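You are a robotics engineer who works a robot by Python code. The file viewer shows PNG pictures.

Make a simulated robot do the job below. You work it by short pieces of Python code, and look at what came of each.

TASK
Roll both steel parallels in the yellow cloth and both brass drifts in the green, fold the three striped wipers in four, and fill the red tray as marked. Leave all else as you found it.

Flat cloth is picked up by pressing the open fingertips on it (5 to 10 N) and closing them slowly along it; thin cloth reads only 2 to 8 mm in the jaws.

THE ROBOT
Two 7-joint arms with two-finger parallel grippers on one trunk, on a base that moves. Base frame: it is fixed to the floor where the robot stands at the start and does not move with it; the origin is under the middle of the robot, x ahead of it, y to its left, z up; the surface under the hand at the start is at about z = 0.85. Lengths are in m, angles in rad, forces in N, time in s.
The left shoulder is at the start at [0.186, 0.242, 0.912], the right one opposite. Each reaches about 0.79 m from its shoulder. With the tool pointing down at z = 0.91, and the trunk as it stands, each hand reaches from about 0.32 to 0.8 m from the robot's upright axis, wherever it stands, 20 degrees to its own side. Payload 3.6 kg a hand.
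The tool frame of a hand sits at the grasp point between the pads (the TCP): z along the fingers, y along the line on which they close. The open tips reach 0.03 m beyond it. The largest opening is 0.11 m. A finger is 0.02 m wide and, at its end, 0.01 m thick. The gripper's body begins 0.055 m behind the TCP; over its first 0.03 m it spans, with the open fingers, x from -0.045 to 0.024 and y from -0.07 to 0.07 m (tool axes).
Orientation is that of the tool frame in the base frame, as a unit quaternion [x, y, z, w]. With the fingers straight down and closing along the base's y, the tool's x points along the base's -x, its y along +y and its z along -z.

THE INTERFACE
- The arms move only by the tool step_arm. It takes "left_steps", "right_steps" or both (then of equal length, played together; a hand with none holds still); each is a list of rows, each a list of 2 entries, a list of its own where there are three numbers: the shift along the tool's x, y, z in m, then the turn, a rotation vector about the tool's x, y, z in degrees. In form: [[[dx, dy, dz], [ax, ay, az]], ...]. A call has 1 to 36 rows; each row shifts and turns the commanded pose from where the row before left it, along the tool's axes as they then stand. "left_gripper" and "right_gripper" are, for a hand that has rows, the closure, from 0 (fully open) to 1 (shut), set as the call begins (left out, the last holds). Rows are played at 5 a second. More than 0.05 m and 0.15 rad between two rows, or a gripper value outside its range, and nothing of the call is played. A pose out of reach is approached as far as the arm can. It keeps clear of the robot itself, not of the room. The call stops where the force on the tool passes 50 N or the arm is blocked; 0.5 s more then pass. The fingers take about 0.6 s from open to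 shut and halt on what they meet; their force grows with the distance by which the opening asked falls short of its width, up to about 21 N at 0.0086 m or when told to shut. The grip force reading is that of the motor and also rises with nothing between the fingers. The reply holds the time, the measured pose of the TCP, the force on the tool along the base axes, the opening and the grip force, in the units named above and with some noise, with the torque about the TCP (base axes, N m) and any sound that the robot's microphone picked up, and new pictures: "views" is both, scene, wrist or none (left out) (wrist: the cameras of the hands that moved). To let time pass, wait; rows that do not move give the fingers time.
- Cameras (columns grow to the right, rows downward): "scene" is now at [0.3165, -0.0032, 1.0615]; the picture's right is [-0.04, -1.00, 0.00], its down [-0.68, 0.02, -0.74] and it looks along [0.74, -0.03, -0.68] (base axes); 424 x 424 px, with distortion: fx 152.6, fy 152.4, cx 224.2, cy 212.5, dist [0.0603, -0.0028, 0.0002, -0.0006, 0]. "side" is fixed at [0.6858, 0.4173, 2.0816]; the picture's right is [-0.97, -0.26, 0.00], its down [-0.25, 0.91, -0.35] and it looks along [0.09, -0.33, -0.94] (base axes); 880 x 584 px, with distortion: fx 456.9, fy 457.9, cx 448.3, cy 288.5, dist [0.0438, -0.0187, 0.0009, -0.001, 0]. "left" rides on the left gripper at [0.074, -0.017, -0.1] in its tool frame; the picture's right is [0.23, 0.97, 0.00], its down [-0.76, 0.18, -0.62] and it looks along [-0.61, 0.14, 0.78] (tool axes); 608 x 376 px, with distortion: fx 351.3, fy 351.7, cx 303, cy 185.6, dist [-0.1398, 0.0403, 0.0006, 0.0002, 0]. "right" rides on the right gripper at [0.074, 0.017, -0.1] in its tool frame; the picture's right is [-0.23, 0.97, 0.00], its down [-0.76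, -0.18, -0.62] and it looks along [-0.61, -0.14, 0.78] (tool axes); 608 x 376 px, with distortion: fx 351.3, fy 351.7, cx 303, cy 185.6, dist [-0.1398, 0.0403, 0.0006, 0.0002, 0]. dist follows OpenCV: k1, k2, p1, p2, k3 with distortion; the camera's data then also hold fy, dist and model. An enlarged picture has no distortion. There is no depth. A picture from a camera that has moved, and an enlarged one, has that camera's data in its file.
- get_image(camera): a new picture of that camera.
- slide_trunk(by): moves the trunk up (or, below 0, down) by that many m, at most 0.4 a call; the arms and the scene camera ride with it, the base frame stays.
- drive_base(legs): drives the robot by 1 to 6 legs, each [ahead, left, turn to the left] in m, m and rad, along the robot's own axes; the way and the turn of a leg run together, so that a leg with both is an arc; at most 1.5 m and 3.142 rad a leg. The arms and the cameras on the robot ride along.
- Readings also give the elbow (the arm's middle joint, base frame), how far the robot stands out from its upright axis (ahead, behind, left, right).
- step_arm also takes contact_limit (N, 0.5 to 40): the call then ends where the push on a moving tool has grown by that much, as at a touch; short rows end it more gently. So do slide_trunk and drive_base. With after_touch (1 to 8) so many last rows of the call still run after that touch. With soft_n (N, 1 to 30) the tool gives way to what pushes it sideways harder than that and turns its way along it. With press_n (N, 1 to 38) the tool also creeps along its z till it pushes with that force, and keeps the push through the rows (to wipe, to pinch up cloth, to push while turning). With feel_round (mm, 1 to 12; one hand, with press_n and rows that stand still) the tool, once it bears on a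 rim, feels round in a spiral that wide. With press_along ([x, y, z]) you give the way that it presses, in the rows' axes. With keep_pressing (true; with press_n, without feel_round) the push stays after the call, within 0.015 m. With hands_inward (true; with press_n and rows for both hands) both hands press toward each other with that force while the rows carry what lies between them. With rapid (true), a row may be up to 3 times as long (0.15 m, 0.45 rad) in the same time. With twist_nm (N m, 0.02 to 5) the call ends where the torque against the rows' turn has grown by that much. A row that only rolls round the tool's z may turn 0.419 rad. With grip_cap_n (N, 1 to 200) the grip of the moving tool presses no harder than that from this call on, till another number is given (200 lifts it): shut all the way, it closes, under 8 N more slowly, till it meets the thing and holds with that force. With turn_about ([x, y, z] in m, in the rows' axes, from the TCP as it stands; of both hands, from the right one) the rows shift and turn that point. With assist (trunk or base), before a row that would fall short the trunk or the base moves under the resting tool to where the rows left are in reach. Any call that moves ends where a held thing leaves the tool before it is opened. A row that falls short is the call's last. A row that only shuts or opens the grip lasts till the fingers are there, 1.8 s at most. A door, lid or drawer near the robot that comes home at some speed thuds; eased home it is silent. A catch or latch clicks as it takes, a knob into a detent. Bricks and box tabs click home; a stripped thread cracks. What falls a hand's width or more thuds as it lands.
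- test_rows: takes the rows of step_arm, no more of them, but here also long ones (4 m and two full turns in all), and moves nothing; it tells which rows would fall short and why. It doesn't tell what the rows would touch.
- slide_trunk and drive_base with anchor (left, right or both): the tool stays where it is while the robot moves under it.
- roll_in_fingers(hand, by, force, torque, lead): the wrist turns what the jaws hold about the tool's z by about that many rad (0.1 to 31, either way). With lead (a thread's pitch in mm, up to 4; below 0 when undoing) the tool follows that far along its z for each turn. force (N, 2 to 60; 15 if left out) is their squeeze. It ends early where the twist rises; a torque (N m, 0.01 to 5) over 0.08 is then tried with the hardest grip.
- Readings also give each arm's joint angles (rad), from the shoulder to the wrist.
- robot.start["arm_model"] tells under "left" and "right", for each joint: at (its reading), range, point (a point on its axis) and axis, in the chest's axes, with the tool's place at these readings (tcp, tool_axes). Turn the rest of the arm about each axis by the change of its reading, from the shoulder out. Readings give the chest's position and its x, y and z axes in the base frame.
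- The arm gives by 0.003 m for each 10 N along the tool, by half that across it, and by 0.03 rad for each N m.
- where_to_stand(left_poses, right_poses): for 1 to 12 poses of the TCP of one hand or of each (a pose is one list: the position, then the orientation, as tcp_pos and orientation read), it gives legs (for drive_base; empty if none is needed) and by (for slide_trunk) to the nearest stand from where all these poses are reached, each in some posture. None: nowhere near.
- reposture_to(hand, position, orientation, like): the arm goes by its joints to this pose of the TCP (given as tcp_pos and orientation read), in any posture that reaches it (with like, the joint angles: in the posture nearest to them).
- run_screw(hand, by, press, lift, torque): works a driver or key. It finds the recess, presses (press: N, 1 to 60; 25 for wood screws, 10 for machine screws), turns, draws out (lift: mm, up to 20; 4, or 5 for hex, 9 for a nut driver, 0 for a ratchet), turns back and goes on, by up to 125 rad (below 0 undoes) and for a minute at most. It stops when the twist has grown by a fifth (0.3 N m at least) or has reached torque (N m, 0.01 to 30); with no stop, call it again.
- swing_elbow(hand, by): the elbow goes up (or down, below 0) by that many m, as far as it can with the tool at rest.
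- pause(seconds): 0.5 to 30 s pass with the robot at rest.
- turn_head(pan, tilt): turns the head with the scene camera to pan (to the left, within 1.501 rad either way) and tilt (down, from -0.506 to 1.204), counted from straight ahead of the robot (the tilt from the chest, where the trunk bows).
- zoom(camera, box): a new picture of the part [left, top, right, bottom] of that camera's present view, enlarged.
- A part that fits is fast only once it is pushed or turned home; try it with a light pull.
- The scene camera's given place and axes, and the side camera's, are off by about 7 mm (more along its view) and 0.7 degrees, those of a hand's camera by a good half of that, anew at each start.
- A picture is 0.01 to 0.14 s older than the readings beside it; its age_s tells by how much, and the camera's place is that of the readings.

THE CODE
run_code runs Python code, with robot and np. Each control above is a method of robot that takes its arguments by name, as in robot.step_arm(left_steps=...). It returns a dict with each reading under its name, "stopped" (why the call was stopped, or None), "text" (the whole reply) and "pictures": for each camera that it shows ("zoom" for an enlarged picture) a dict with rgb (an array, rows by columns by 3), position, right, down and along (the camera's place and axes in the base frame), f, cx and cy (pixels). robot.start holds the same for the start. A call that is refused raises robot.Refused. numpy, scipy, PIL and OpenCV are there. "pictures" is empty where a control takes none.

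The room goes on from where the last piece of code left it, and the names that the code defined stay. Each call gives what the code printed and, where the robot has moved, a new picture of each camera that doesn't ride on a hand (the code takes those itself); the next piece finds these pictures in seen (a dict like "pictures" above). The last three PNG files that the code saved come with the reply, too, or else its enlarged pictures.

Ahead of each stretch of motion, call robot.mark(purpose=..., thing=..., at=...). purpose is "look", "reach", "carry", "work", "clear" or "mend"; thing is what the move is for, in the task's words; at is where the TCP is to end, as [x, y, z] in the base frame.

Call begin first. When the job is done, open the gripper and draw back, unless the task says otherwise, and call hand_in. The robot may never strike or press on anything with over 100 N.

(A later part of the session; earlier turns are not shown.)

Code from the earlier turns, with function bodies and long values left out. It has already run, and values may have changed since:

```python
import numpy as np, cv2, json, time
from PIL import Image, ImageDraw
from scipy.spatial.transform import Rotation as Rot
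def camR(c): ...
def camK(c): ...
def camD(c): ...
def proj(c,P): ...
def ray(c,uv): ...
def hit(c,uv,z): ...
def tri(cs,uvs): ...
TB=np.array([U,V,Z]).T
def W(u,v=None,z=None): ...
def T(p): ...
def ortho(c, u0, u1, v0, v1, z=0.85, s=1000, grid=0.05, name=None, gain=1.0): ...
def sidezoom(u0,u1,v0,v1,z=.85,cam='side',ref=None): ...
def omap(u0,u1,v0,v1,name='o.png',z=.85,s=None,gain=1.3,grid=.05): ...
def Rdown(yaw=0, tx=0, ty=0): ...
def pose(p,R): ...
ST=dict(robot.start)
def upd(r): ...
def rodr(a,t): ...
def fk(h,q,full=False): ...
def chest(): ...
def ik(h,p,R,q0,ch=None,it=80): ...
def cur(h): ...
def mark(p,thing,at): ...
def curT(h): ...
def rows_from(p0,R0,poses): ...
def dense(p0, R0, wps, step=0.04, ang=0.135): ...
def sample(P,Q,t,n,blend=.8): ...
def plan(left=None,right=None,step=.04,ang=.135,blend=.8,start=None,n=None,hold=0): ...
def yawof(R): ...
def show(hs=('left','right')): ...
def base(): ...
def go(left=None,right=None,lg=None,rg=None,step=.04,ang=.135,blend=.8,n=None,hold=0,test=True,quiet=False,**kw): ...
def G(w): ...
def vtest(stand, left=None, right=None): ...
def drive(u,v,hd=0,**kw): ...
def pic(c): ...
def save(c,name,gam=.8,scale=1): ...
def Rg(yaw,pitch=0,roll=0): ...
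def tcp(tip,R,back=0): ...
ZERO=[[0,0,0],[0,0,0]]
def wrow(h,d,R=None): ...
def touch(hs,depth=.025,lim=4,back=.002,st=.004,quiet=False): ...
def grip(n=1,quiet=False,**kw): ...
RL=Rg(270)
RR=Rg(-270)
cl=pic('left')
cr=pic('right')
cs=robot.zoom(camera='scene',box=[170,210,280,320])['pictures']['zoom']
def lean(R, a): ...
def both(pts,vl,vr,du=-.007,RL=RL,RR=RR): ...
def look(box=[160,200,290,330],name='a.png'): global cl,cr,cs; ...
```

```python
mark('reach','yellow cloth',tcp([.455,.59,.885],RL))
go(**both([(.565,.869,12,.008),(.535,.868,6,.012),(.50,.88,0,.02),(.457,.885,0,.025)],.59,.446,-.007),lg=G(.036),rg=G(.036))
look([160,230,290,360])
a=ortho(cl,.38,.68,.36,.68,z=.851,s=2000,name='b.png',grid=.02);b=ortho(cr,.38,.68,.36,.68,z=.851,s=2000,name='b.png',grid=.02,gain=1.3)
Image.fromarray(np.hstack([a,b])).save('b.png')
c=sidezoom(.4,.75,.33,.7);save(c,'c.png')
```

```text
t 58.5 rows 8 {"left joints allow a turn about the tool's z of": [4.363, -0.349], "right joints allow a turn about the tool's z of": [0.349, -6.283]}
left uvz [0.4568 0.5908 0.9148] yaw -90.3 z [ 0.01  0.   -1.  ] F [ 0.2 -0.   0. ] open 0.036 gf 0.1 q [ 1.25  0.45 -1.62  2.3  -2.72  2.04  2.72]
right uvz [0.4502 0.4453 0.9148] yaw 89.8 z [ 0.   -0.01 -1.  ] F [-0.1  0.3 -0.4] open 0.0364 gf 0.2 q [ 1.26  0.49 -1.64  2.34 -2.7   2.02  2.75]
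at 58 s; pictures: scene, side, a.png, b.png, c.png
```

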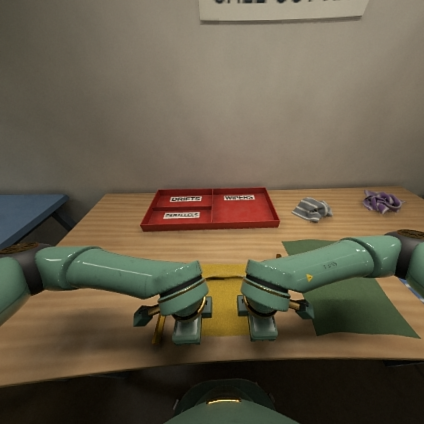

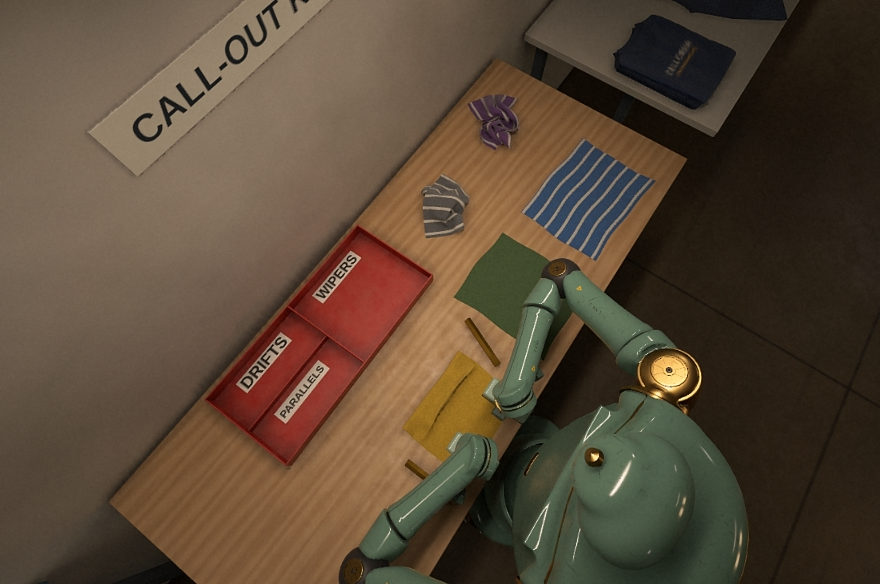

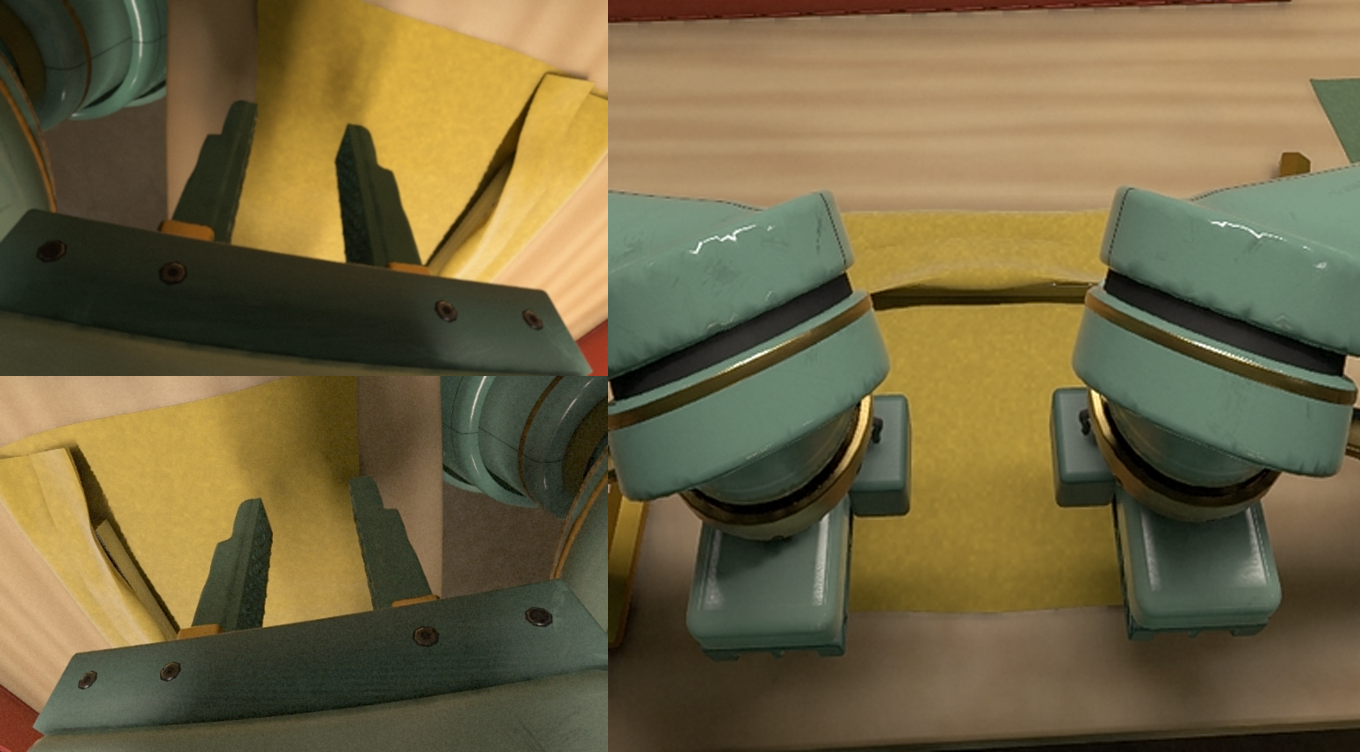

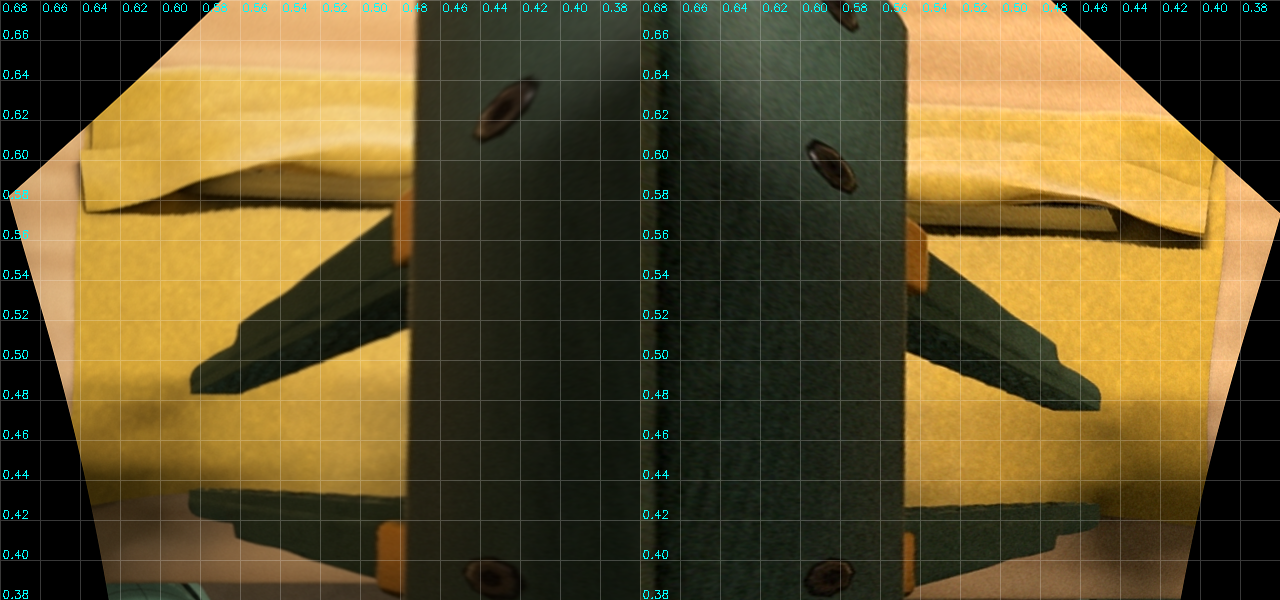

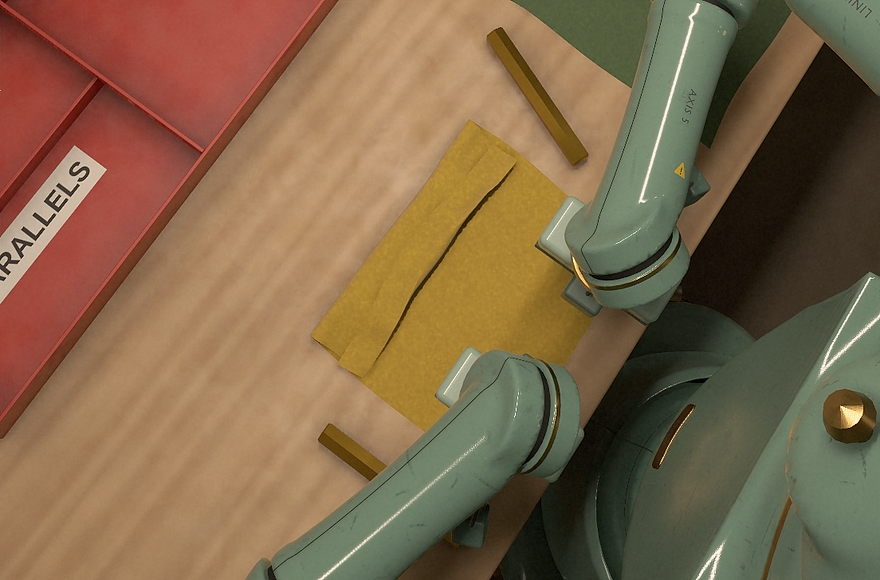

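```python
def pinch(hs,move=None,f=7,cap=7):
    r=upd(robot.step_arm(press_n=f,**{h+'_steps':[ZERO]*3 for h in hs}))
    a={}
    for h in hs:
        m=np.zeros(3) if move is None else np.array(move[h] if isinstance(move,dict) else move,float)
        a[h+'_steps']=[wrow(h,m/5)]*5+[ZERO];a[h+'_gripper']=1
    r=upd(robot.step_arm(grip_cap_n=cap,press_n=f,**a));show(hs)
    if r['stopped']:print(r['stopped'])
    return r
go(left=[(tcp([.456,.59,.8525],RL),RL,.016)],right=[(tcp([.444,.446,.852],RR),RR,.016)],lg=G(.032),rg=G(.032),quiet=True)
mark('work','yellow cloth',tcp([.664,.59,.856],RL))
pinch(['left','right'],[.013,0,0])
look([160,230,290,360])
```

```text
left uvz [0.4685 0.5893 0.8803] yaw -90.1 z [-0. -0. -1.] F [0.7 0.1 6.4] open 0.0091 gf 2.2 q [ 1.18  0.46 -1.65  2.21 -2.75  1.96  2.69]
right uvz [0.4554 0.4466 0.8823] yaw 90.2 z [-0.01  0.01 -1.  ] F [-0.7 -0.9  6.4] open 0.0118 gf 0.8 q [ 1.19  0.5  -1.67  2.27 -2.75  1.94  2.72]
at 62 s; pictures: scene, side, a.png
```

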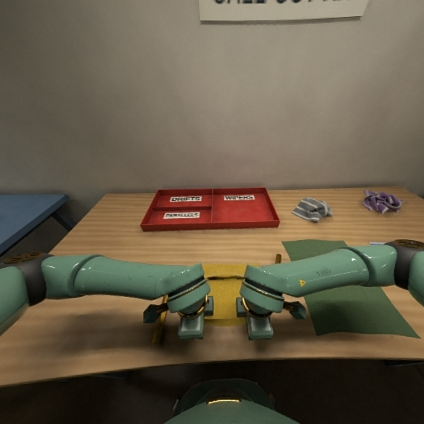

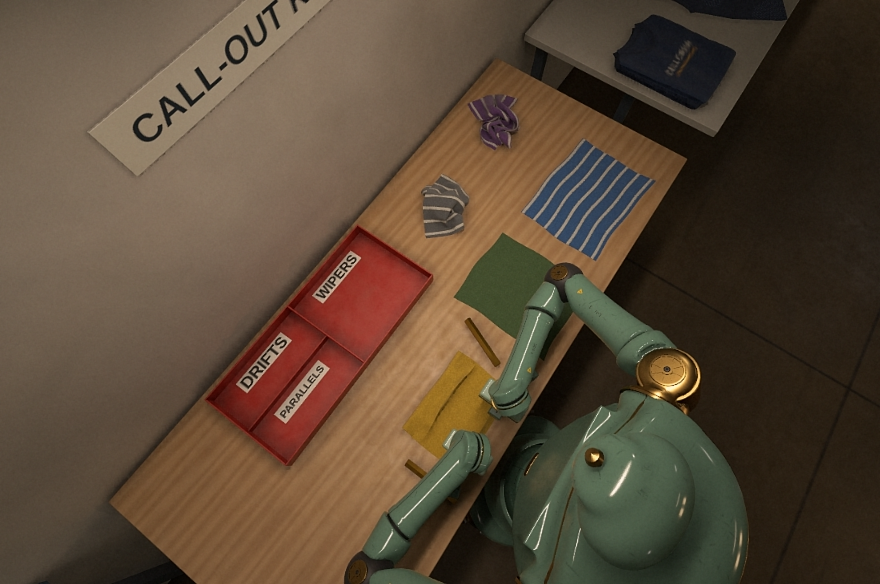

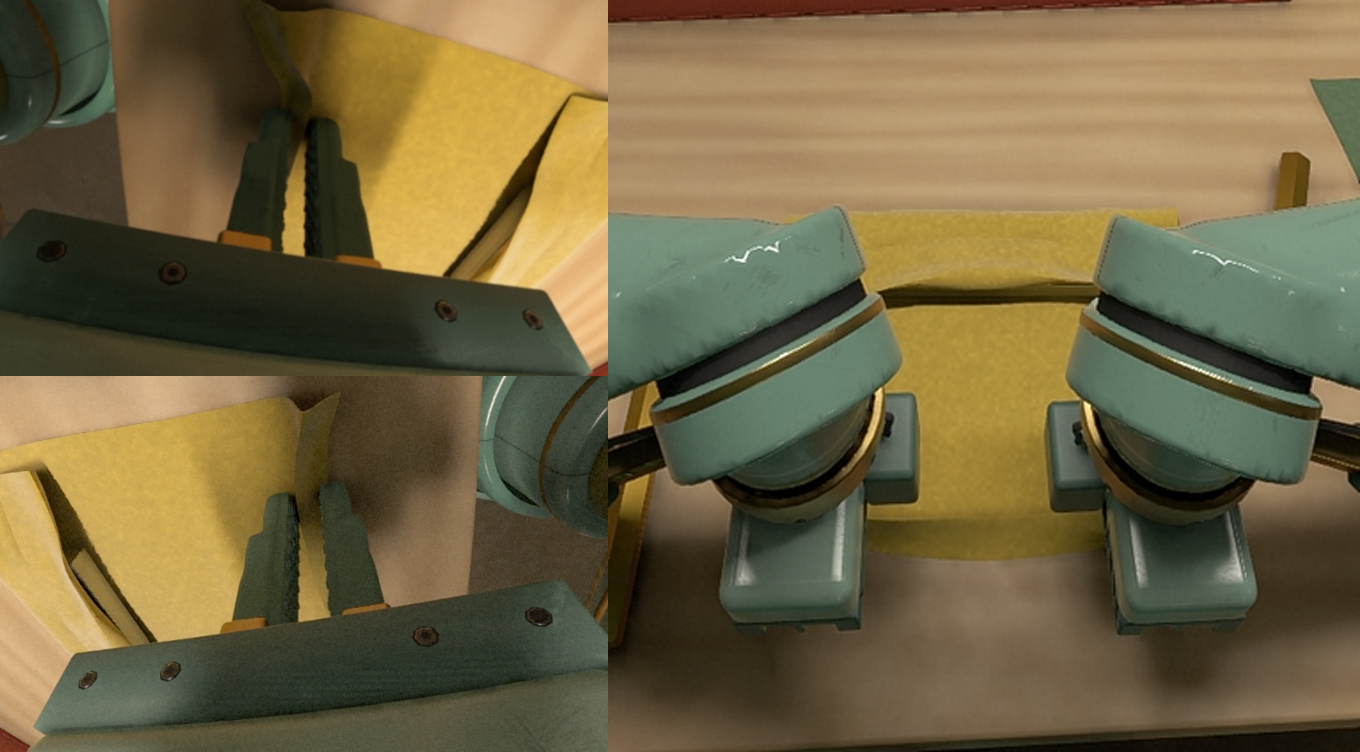

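```python
r=upd(robot.step_arm(left_steps=[ZERO]*2,right_steps=[ZERO]*2,left_gripper=1,right_gripper=1,grip_cap_n=200));show();print(r['t'])
look([160,230,290,360])
```

```text
left uvz [0.4682 0.5894 0.8803] yaw -90.1 z [-0. -0. -1.] F [-0.4  0.3  6.1] open 0.0019 gf 16.2 q [ 1.18  0.46 -1.65  2.21 -2.75  1.96  2.69]
right uvz [0.4555 0.4467 0.8822] yaw 90.2 z [-0.    0.01 -1.  ] F [-0.4 -0.5  6.7] open 0.0022 gf 5.3 q [ 1.19  0.5  -1.67  2.27 -2.75  1.94  2.72]
63.0
at 63 s; pictures: scene, side, a.png
```

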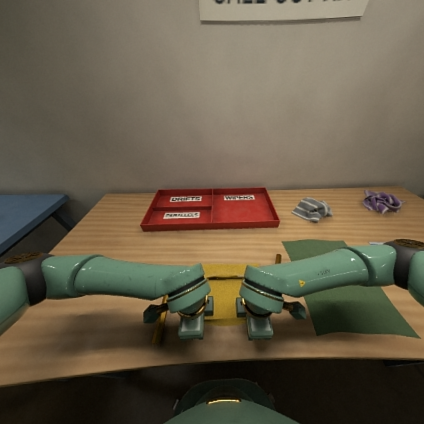

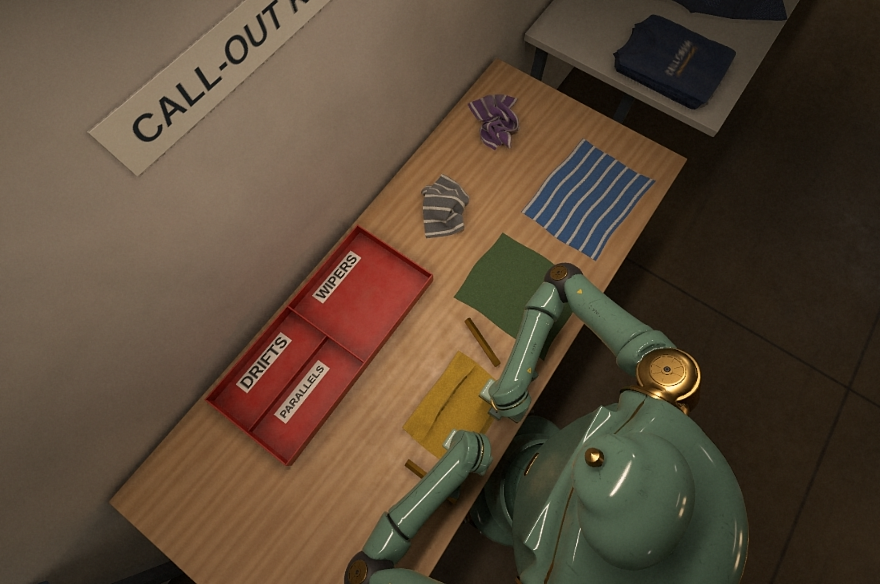

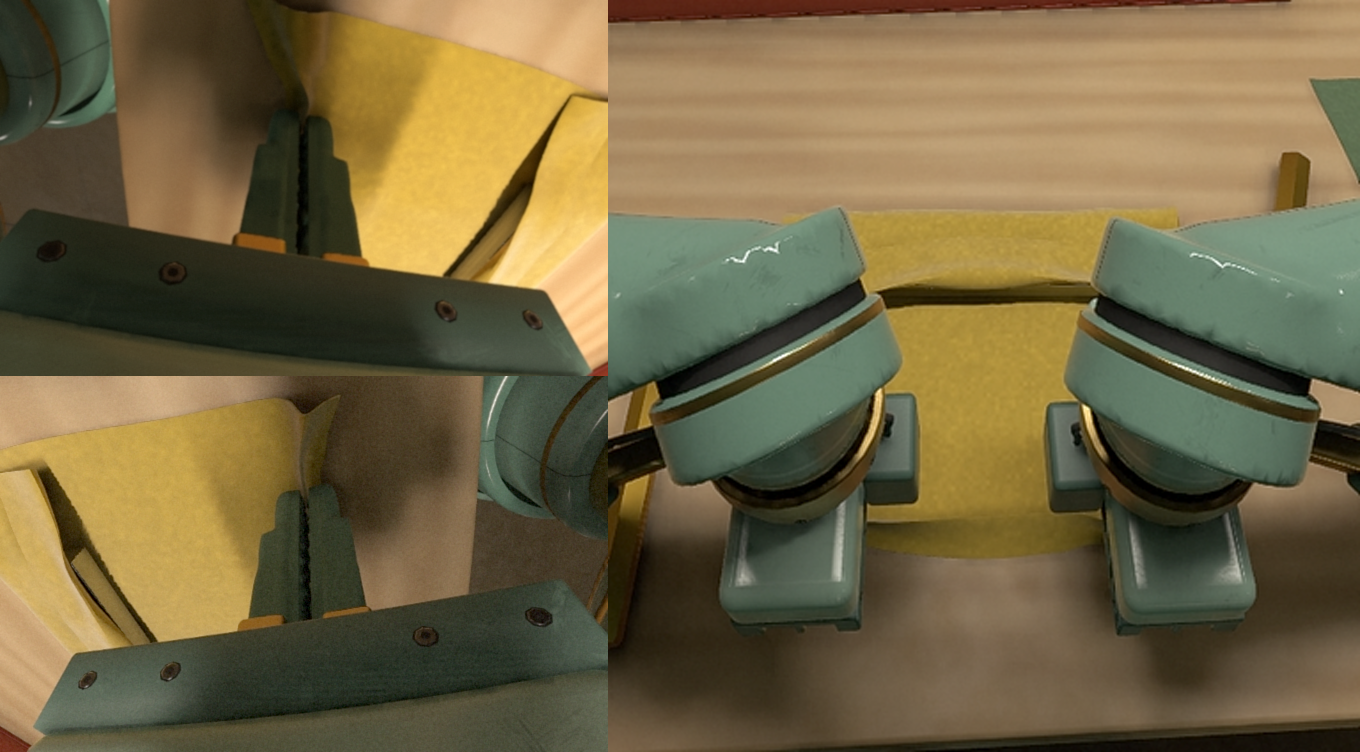

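```python
go(**both([(.474,.878,0),(.50,.918,-3),(.54,.945,-7),(.585,.953,-11),(.63,.938,-15),(.658,.903,-18),(.666,.875,-20),(.664,.858,-20)],.59,.446,-.011),step=.02)
look([160,200,290,330])
```

```text
t 67.1 rows 16 {"left joints allow a turn about the tool's z of": [4.887, -1.396], "right joints allow a turn about the tool's z of": [1.396, -4.887]}
left uvz [0.6746 0.5902 0.8833] yaw -89.9 z [-0.34  0.   -0.94] F [ 0.6 -1.8  0.6] open 0.0019 gf 16.7 q [ 1.37  0.17 -1.55  1.03 -2.21  1.97  1.79]
right uvz [0.6636 0.4456 0.8846] yaw 89.9 z [-0.34  0.   -0.94] F [-0.   1.5  0.2] open 0.0022 gf 5.0 q [ 1.37  0.24 -1.55  1.15 -2.19  1.96  1.84]
at 67 s; pictures: scene, side, a.png
```

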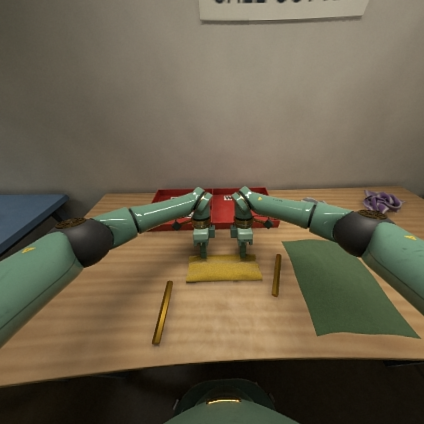

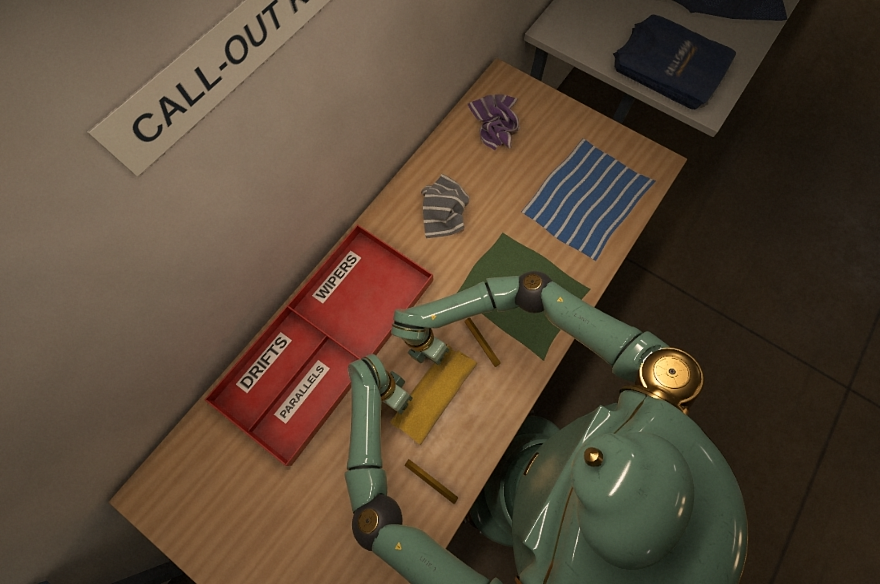

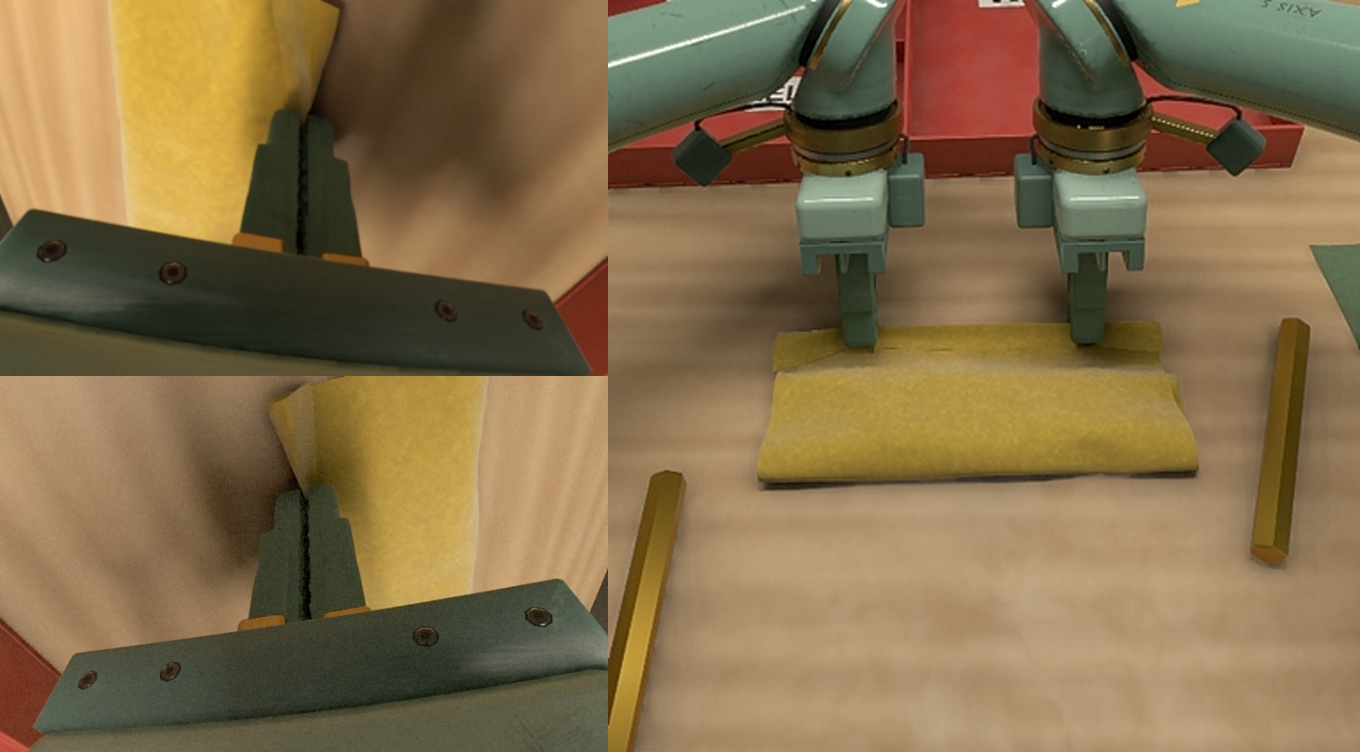

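```python
mark('work','yellow cloth',tcp([.725,.59,.852],RL))
go(**both([(.668,.857,-10),(.672,.854,0)],.59,.446,-.011),lg=G(.016),rg=G(.016),step=.005,quiet=True)
r=upd(robot.step_arm(left_steps=[ZERO]*2+[wrow('left',[.007,0,0])]*7,right_steps=[ZERO]*2+[wrow('right',[.007,0,0])]*7,press_n=3));show()
look([160,200,290,330])
```

```text
left uvz [0.7212 0.5902 0.8814] yaw -89.9 z [-0.  0. -1.] F [-1.4 -0.6  3.5] open 0.0163 gf 1.1 q [ 1.36  0.22 -1.51  1.18 -2.4   1.73  2.  ]
right uvz [0.7094 0.4465 0.8803] yaw 90.0 z [-0.   -0.01 -1.  ] F [-1.7  0.1  3.4] open 0.0166 gf 0.3 q [ 1.35  0.28 -1.53  1.27 -2.4   1.73  2.04]
at 70 s; pictures: scene, side, a.png
```

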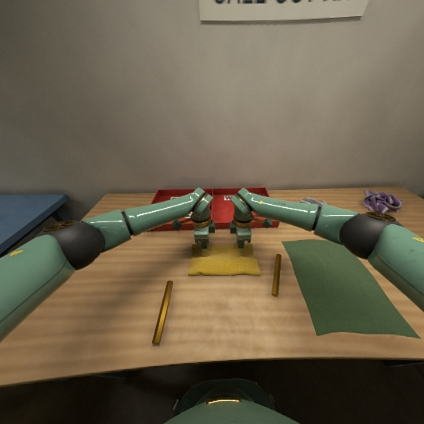

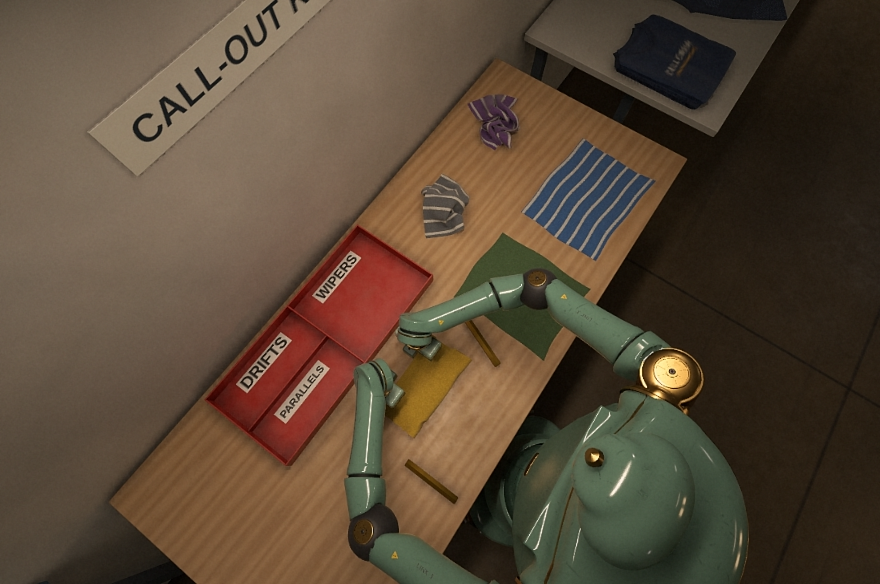

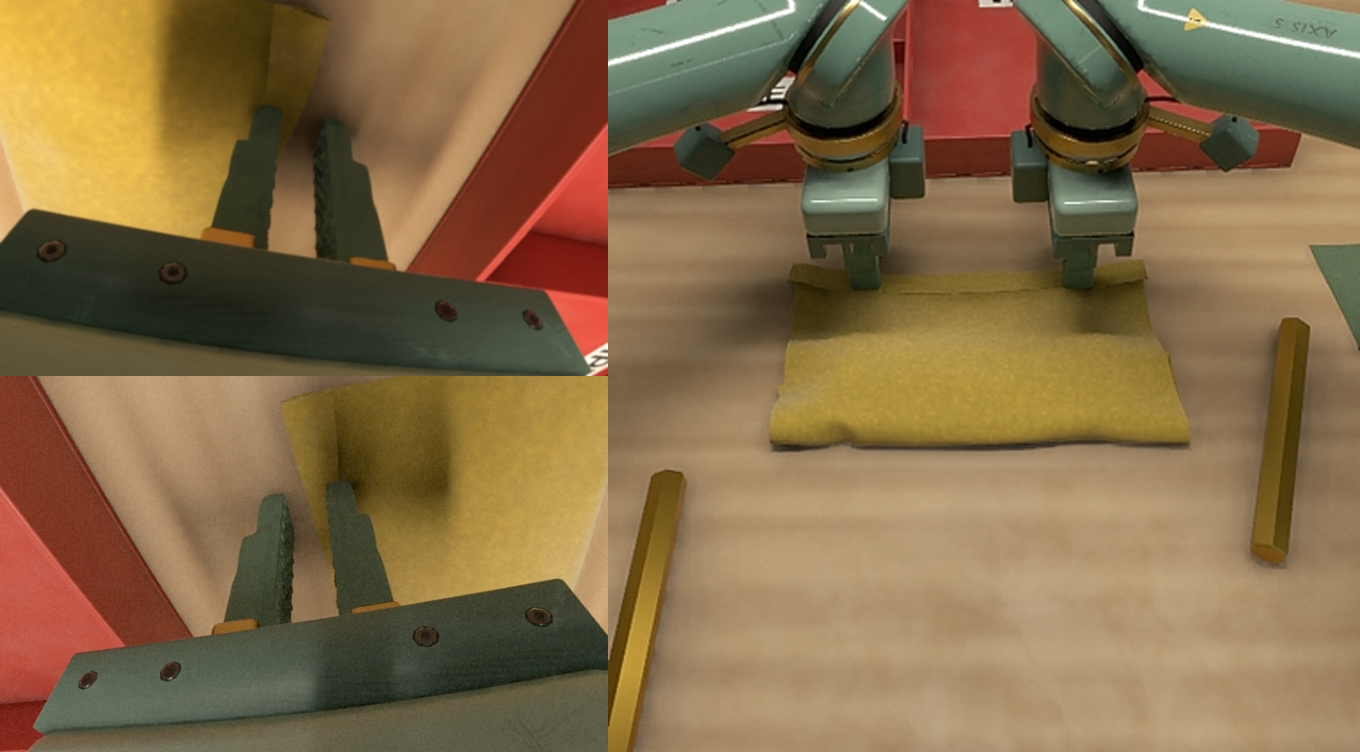

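```python
mark('reach','yellow cloth roll',tcp([.625,.518,.853],RL))
Rd2=Rg(-202)
go(left=[(tcp([.72,.59,.885],RL),RL,.015),(tcp([.68,.56,.905],RL),RL,.012),(tcp([.625,.518,.90],RL),RL,.012)],
   right=[(tcp([.708,.44,.89],RR),RR,.02),(tcp([.66,.35,.93],Rg(-245)),Rg(-245)),(tcp([.585,.30,.93],Rd2),Rd2)],lg=G(.075),rg=G(.045),grip_cap_n=200)
look([160,200,290,330])
ortho(cl,.54,.78,.36,.68,z=.868,s=2600,name='b.png',grid=.02)
c=sidezoom(.5,.8,.33,.7);save(c,'c.png')
```

```text
t 73.4 rows 13 {"left joints allow a turn about the tool's z of": [5.585, -0.873], "right joints allow a turn about the tool's z of": [2.443, -4.189]}
left uvz [0.6242 0.5181 0.9289] yaw -89.9 z [ 0. -0. -1.] F [ 0.2 -0.2 -0.2] open 0.075 gf 0.1 q [ 1.4   0.19 -1.53  1.58 -2.47  1.89  2.35]
right uvz [0.5854 0.2985 0.9587] yaw 158.3 z [ 0.01  0.   -1.  ] F [-0.1  0.2 -0.1] open 0.0445 gf 0.1 q [ 1.58  0.94 -1.69  2.1  -2.26  1.71  1.03]
at 73 s; pictures: scene, side, a.png, b.png, c.png
```

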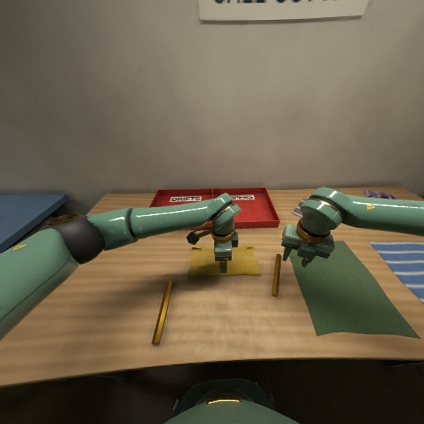

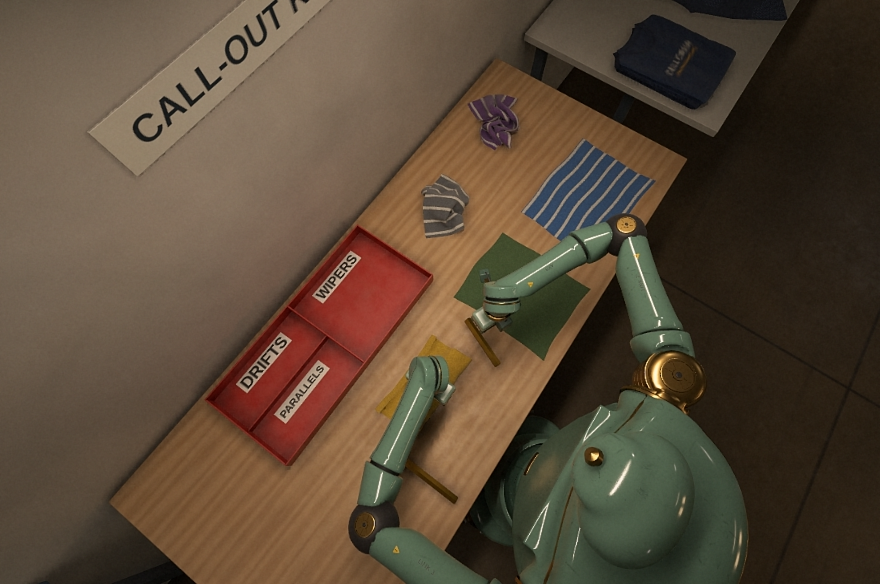

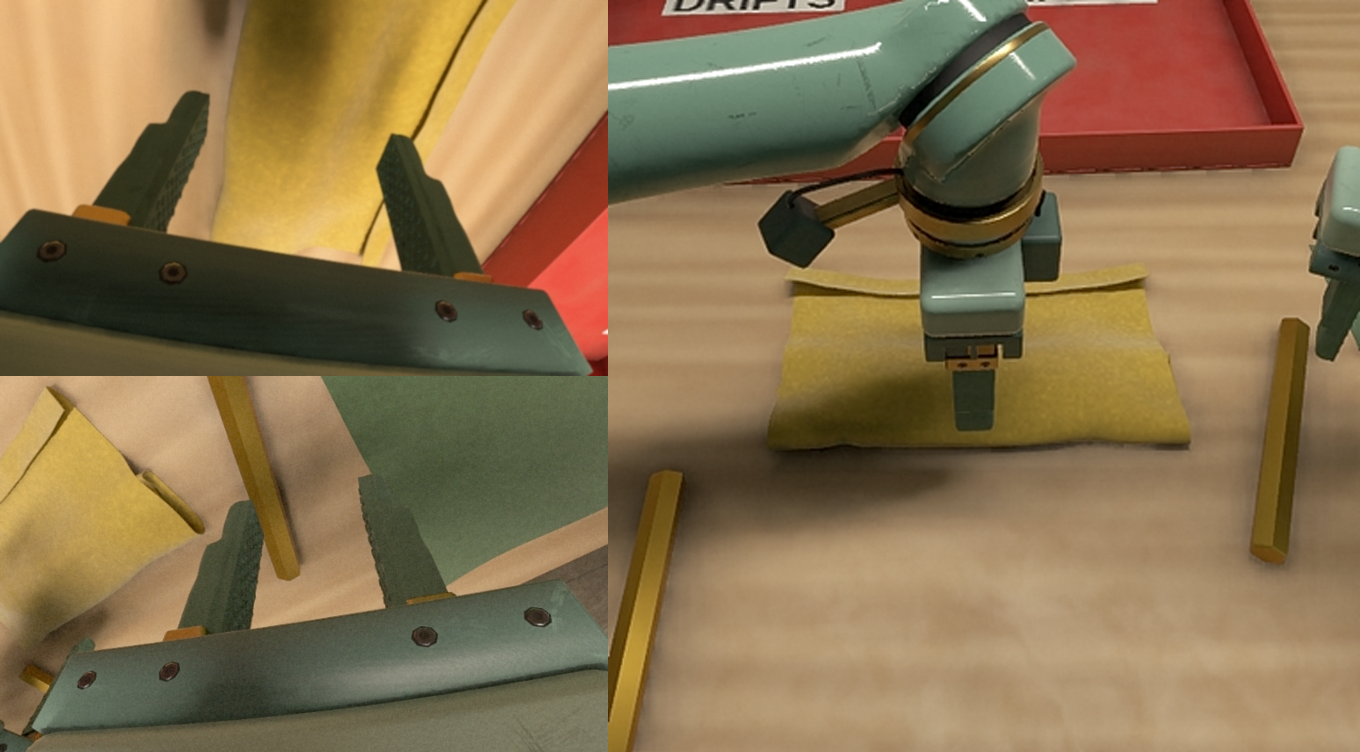

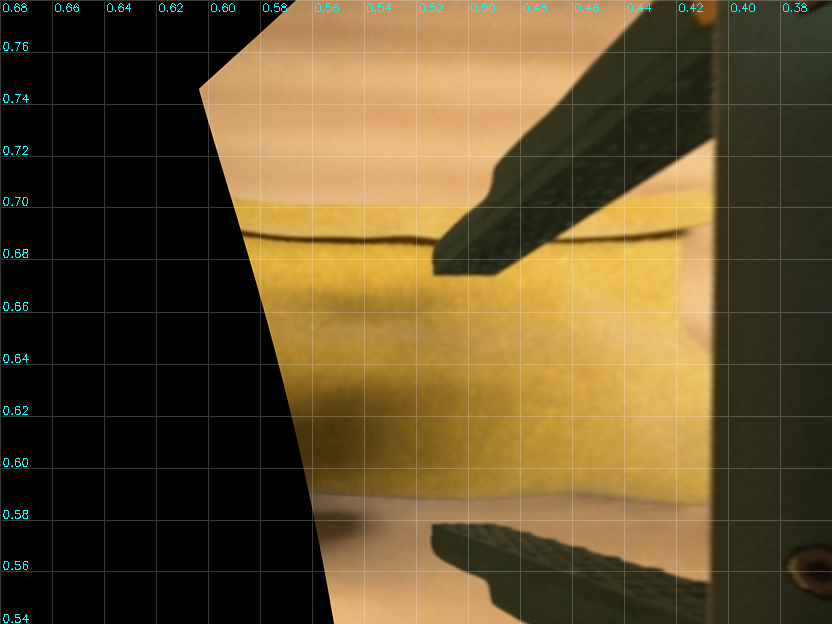

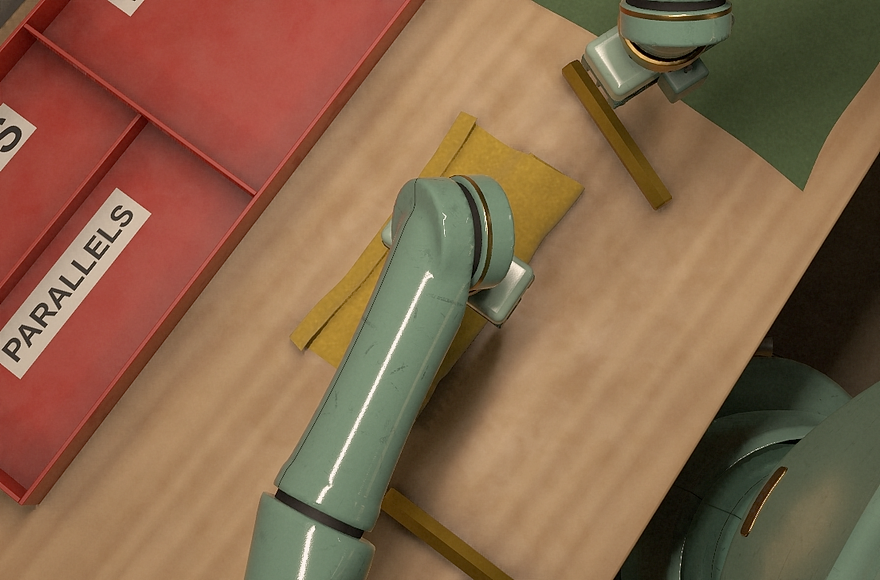

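```python
go(left=[(tcp([.619,.518,.8535],RL),RL,.014)])
grip(left=1)
print('torque',T(ST['left_torque']))
mark('work','yellow cloth roll',tcp([.70,.518,.855],RL))
go(left=[(tcp([.619,.518,.87],RL),RL,.008)],hold=2);print('torque',T(ST['left_torque']))
look([160,200,290,330])
```

```text
t 75.2 rows 4 {"left joints allow a turn about the tool's z of": [5.585, -0.873]}
left uvz [0.6197 0.5181 0.8836] yaw -90.5 z [ 0.  0. -1.] F [-0.1 -0.3  0.1] open 0.075 gf 0.0 q [ 1.31  0.18 -1.56  1.53 -2.51  1.81  2.36]
left uvz [0.6201 0.5179 0.8844] yaw -90.5 z [-0.  0. -1.] F [-0.2  0.   1. ] open 0.0466 gf 21.2 q [ 1.31  0.18 -1.56  1.52 -2.51  1.82  2.35]
torque [0.0352 0.1085 0.    ]
t 77.4 rows 4 {'left_mean force': [0.21, -0.23, -7.32], 'right_mean force': [-0.03, 0.19, -0.17], "left joints allow a turn about the tool's z of": [5.585, -0.873]}
left uvz [0.6191 0.5187 0.8996] yaw -89.9 z [-0. -0. -1.] F [ 0.4 -0.2 -7.5] open 0.0464 gf 20.5 q [ 1.34  0.19 -1.55  1.56 -2.49  1.85  2.36]
torque [ 0.0334  0.0546 -0.01  ]
at 77 s; pictures: scene, side, a.png
```

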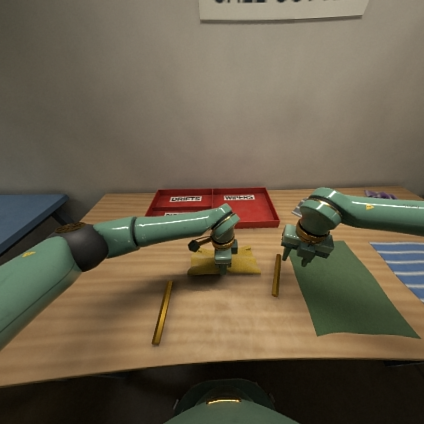

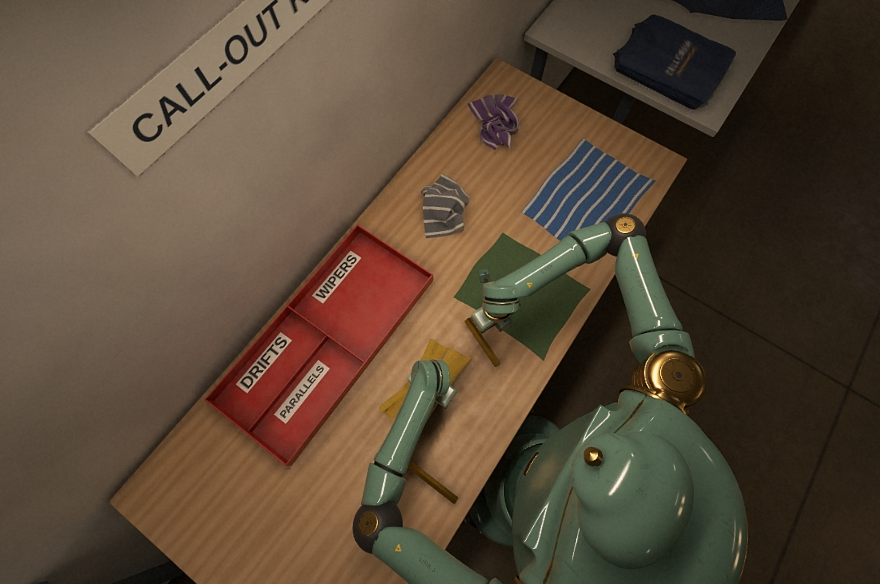

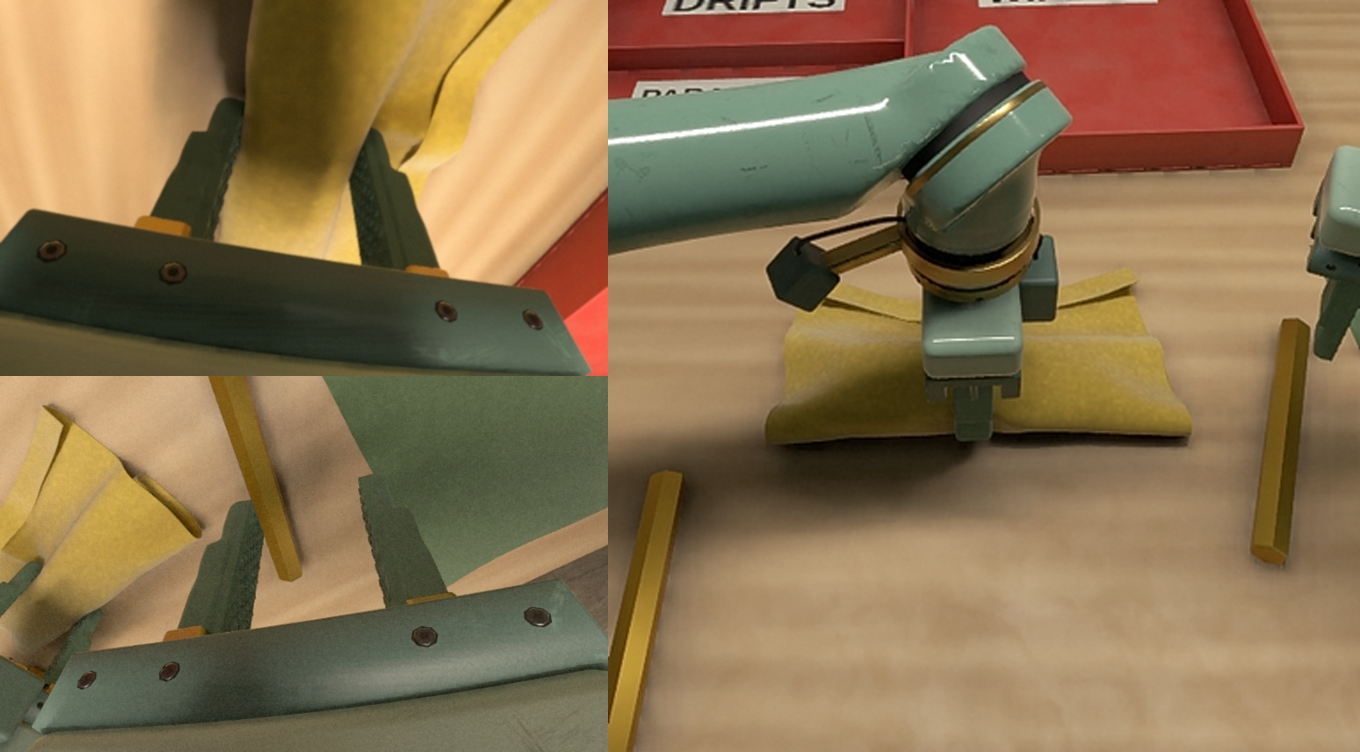

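```python
go(left=[(tcp([.62,.518,.925],RL),RL,.018)])
look([160,190,290,320])
```

```text
t 78.7 rows 4 {"left joints allow a turn about the tool's z of": [5.585, -0.873]}
left uvz [0.6195 0.5178 0.9544] yaw -89.9 z [ 0. -0. -1.] F [ 0.3 -0.3 -7.4] open 0.0464 gf 20.5 q [ 1.44  0.2  -1.51  1.62 -2.44  1.94  2.36]
at 79 s; pictures: scene, side, a.png
```

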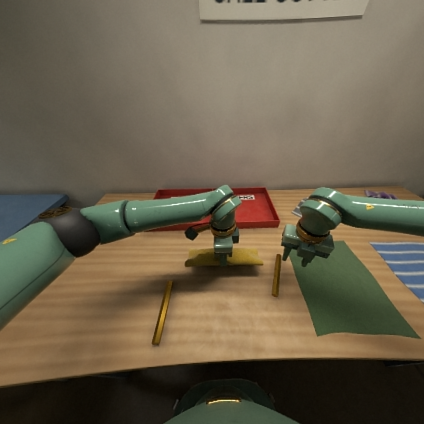

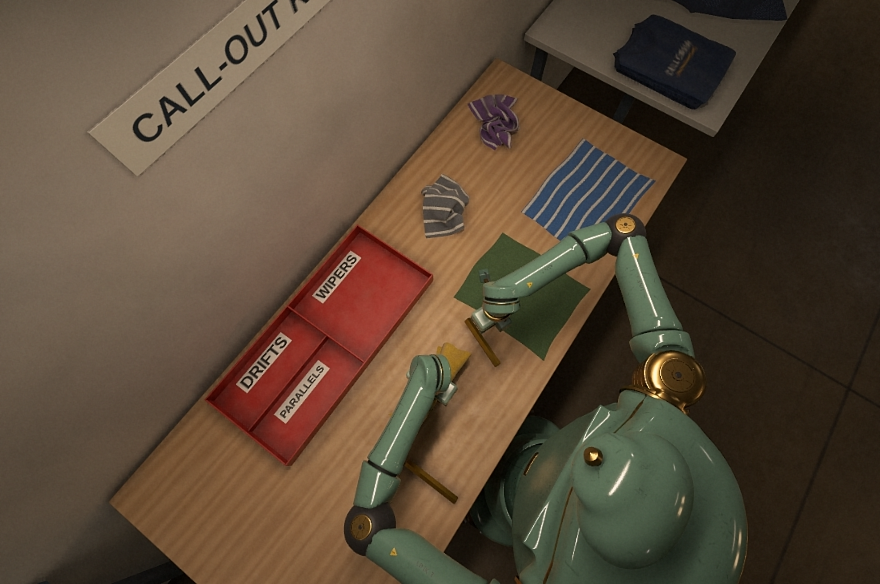

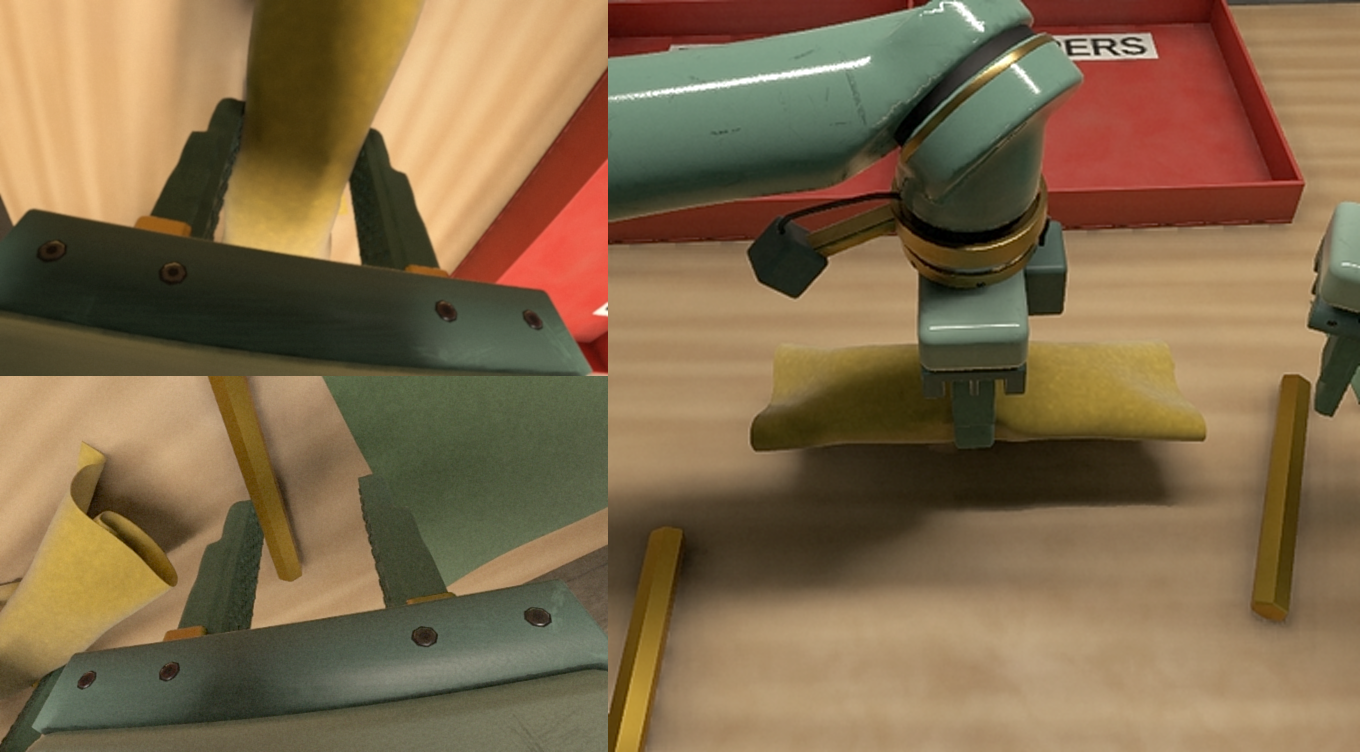

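```python
go(left=[(tcp([.635,.518,.905],RL),RL),(tcp([.665,.518,.882],RL),RL),(tcp([.695,.518,.868],RL),RL),(tcp([.712,.518,.863],RL),RL)],step=.014)
cr=robot.zoom(camera='right',box=[0,0,250,250])['pictures']['zoom'];save(cr,'b.png',.7)
look([160,190,290,320])
```

```text
t 81.3 rows 9 {"left joints allow a turn about the tool's z of": [5.236, -1.047]}
left uvz [0.7114 0.5181 0.8928] yaw -90.1 z [ 0.  0. -1.] F [ 0.1 -0.7 -7. ] open 0.0464 gf 21.3 q [ 1.38  0.04 -1.52  1.06 -2.4   1.75  2.07]
at 81 s; pictures: scene, side, b.png, a.png
```

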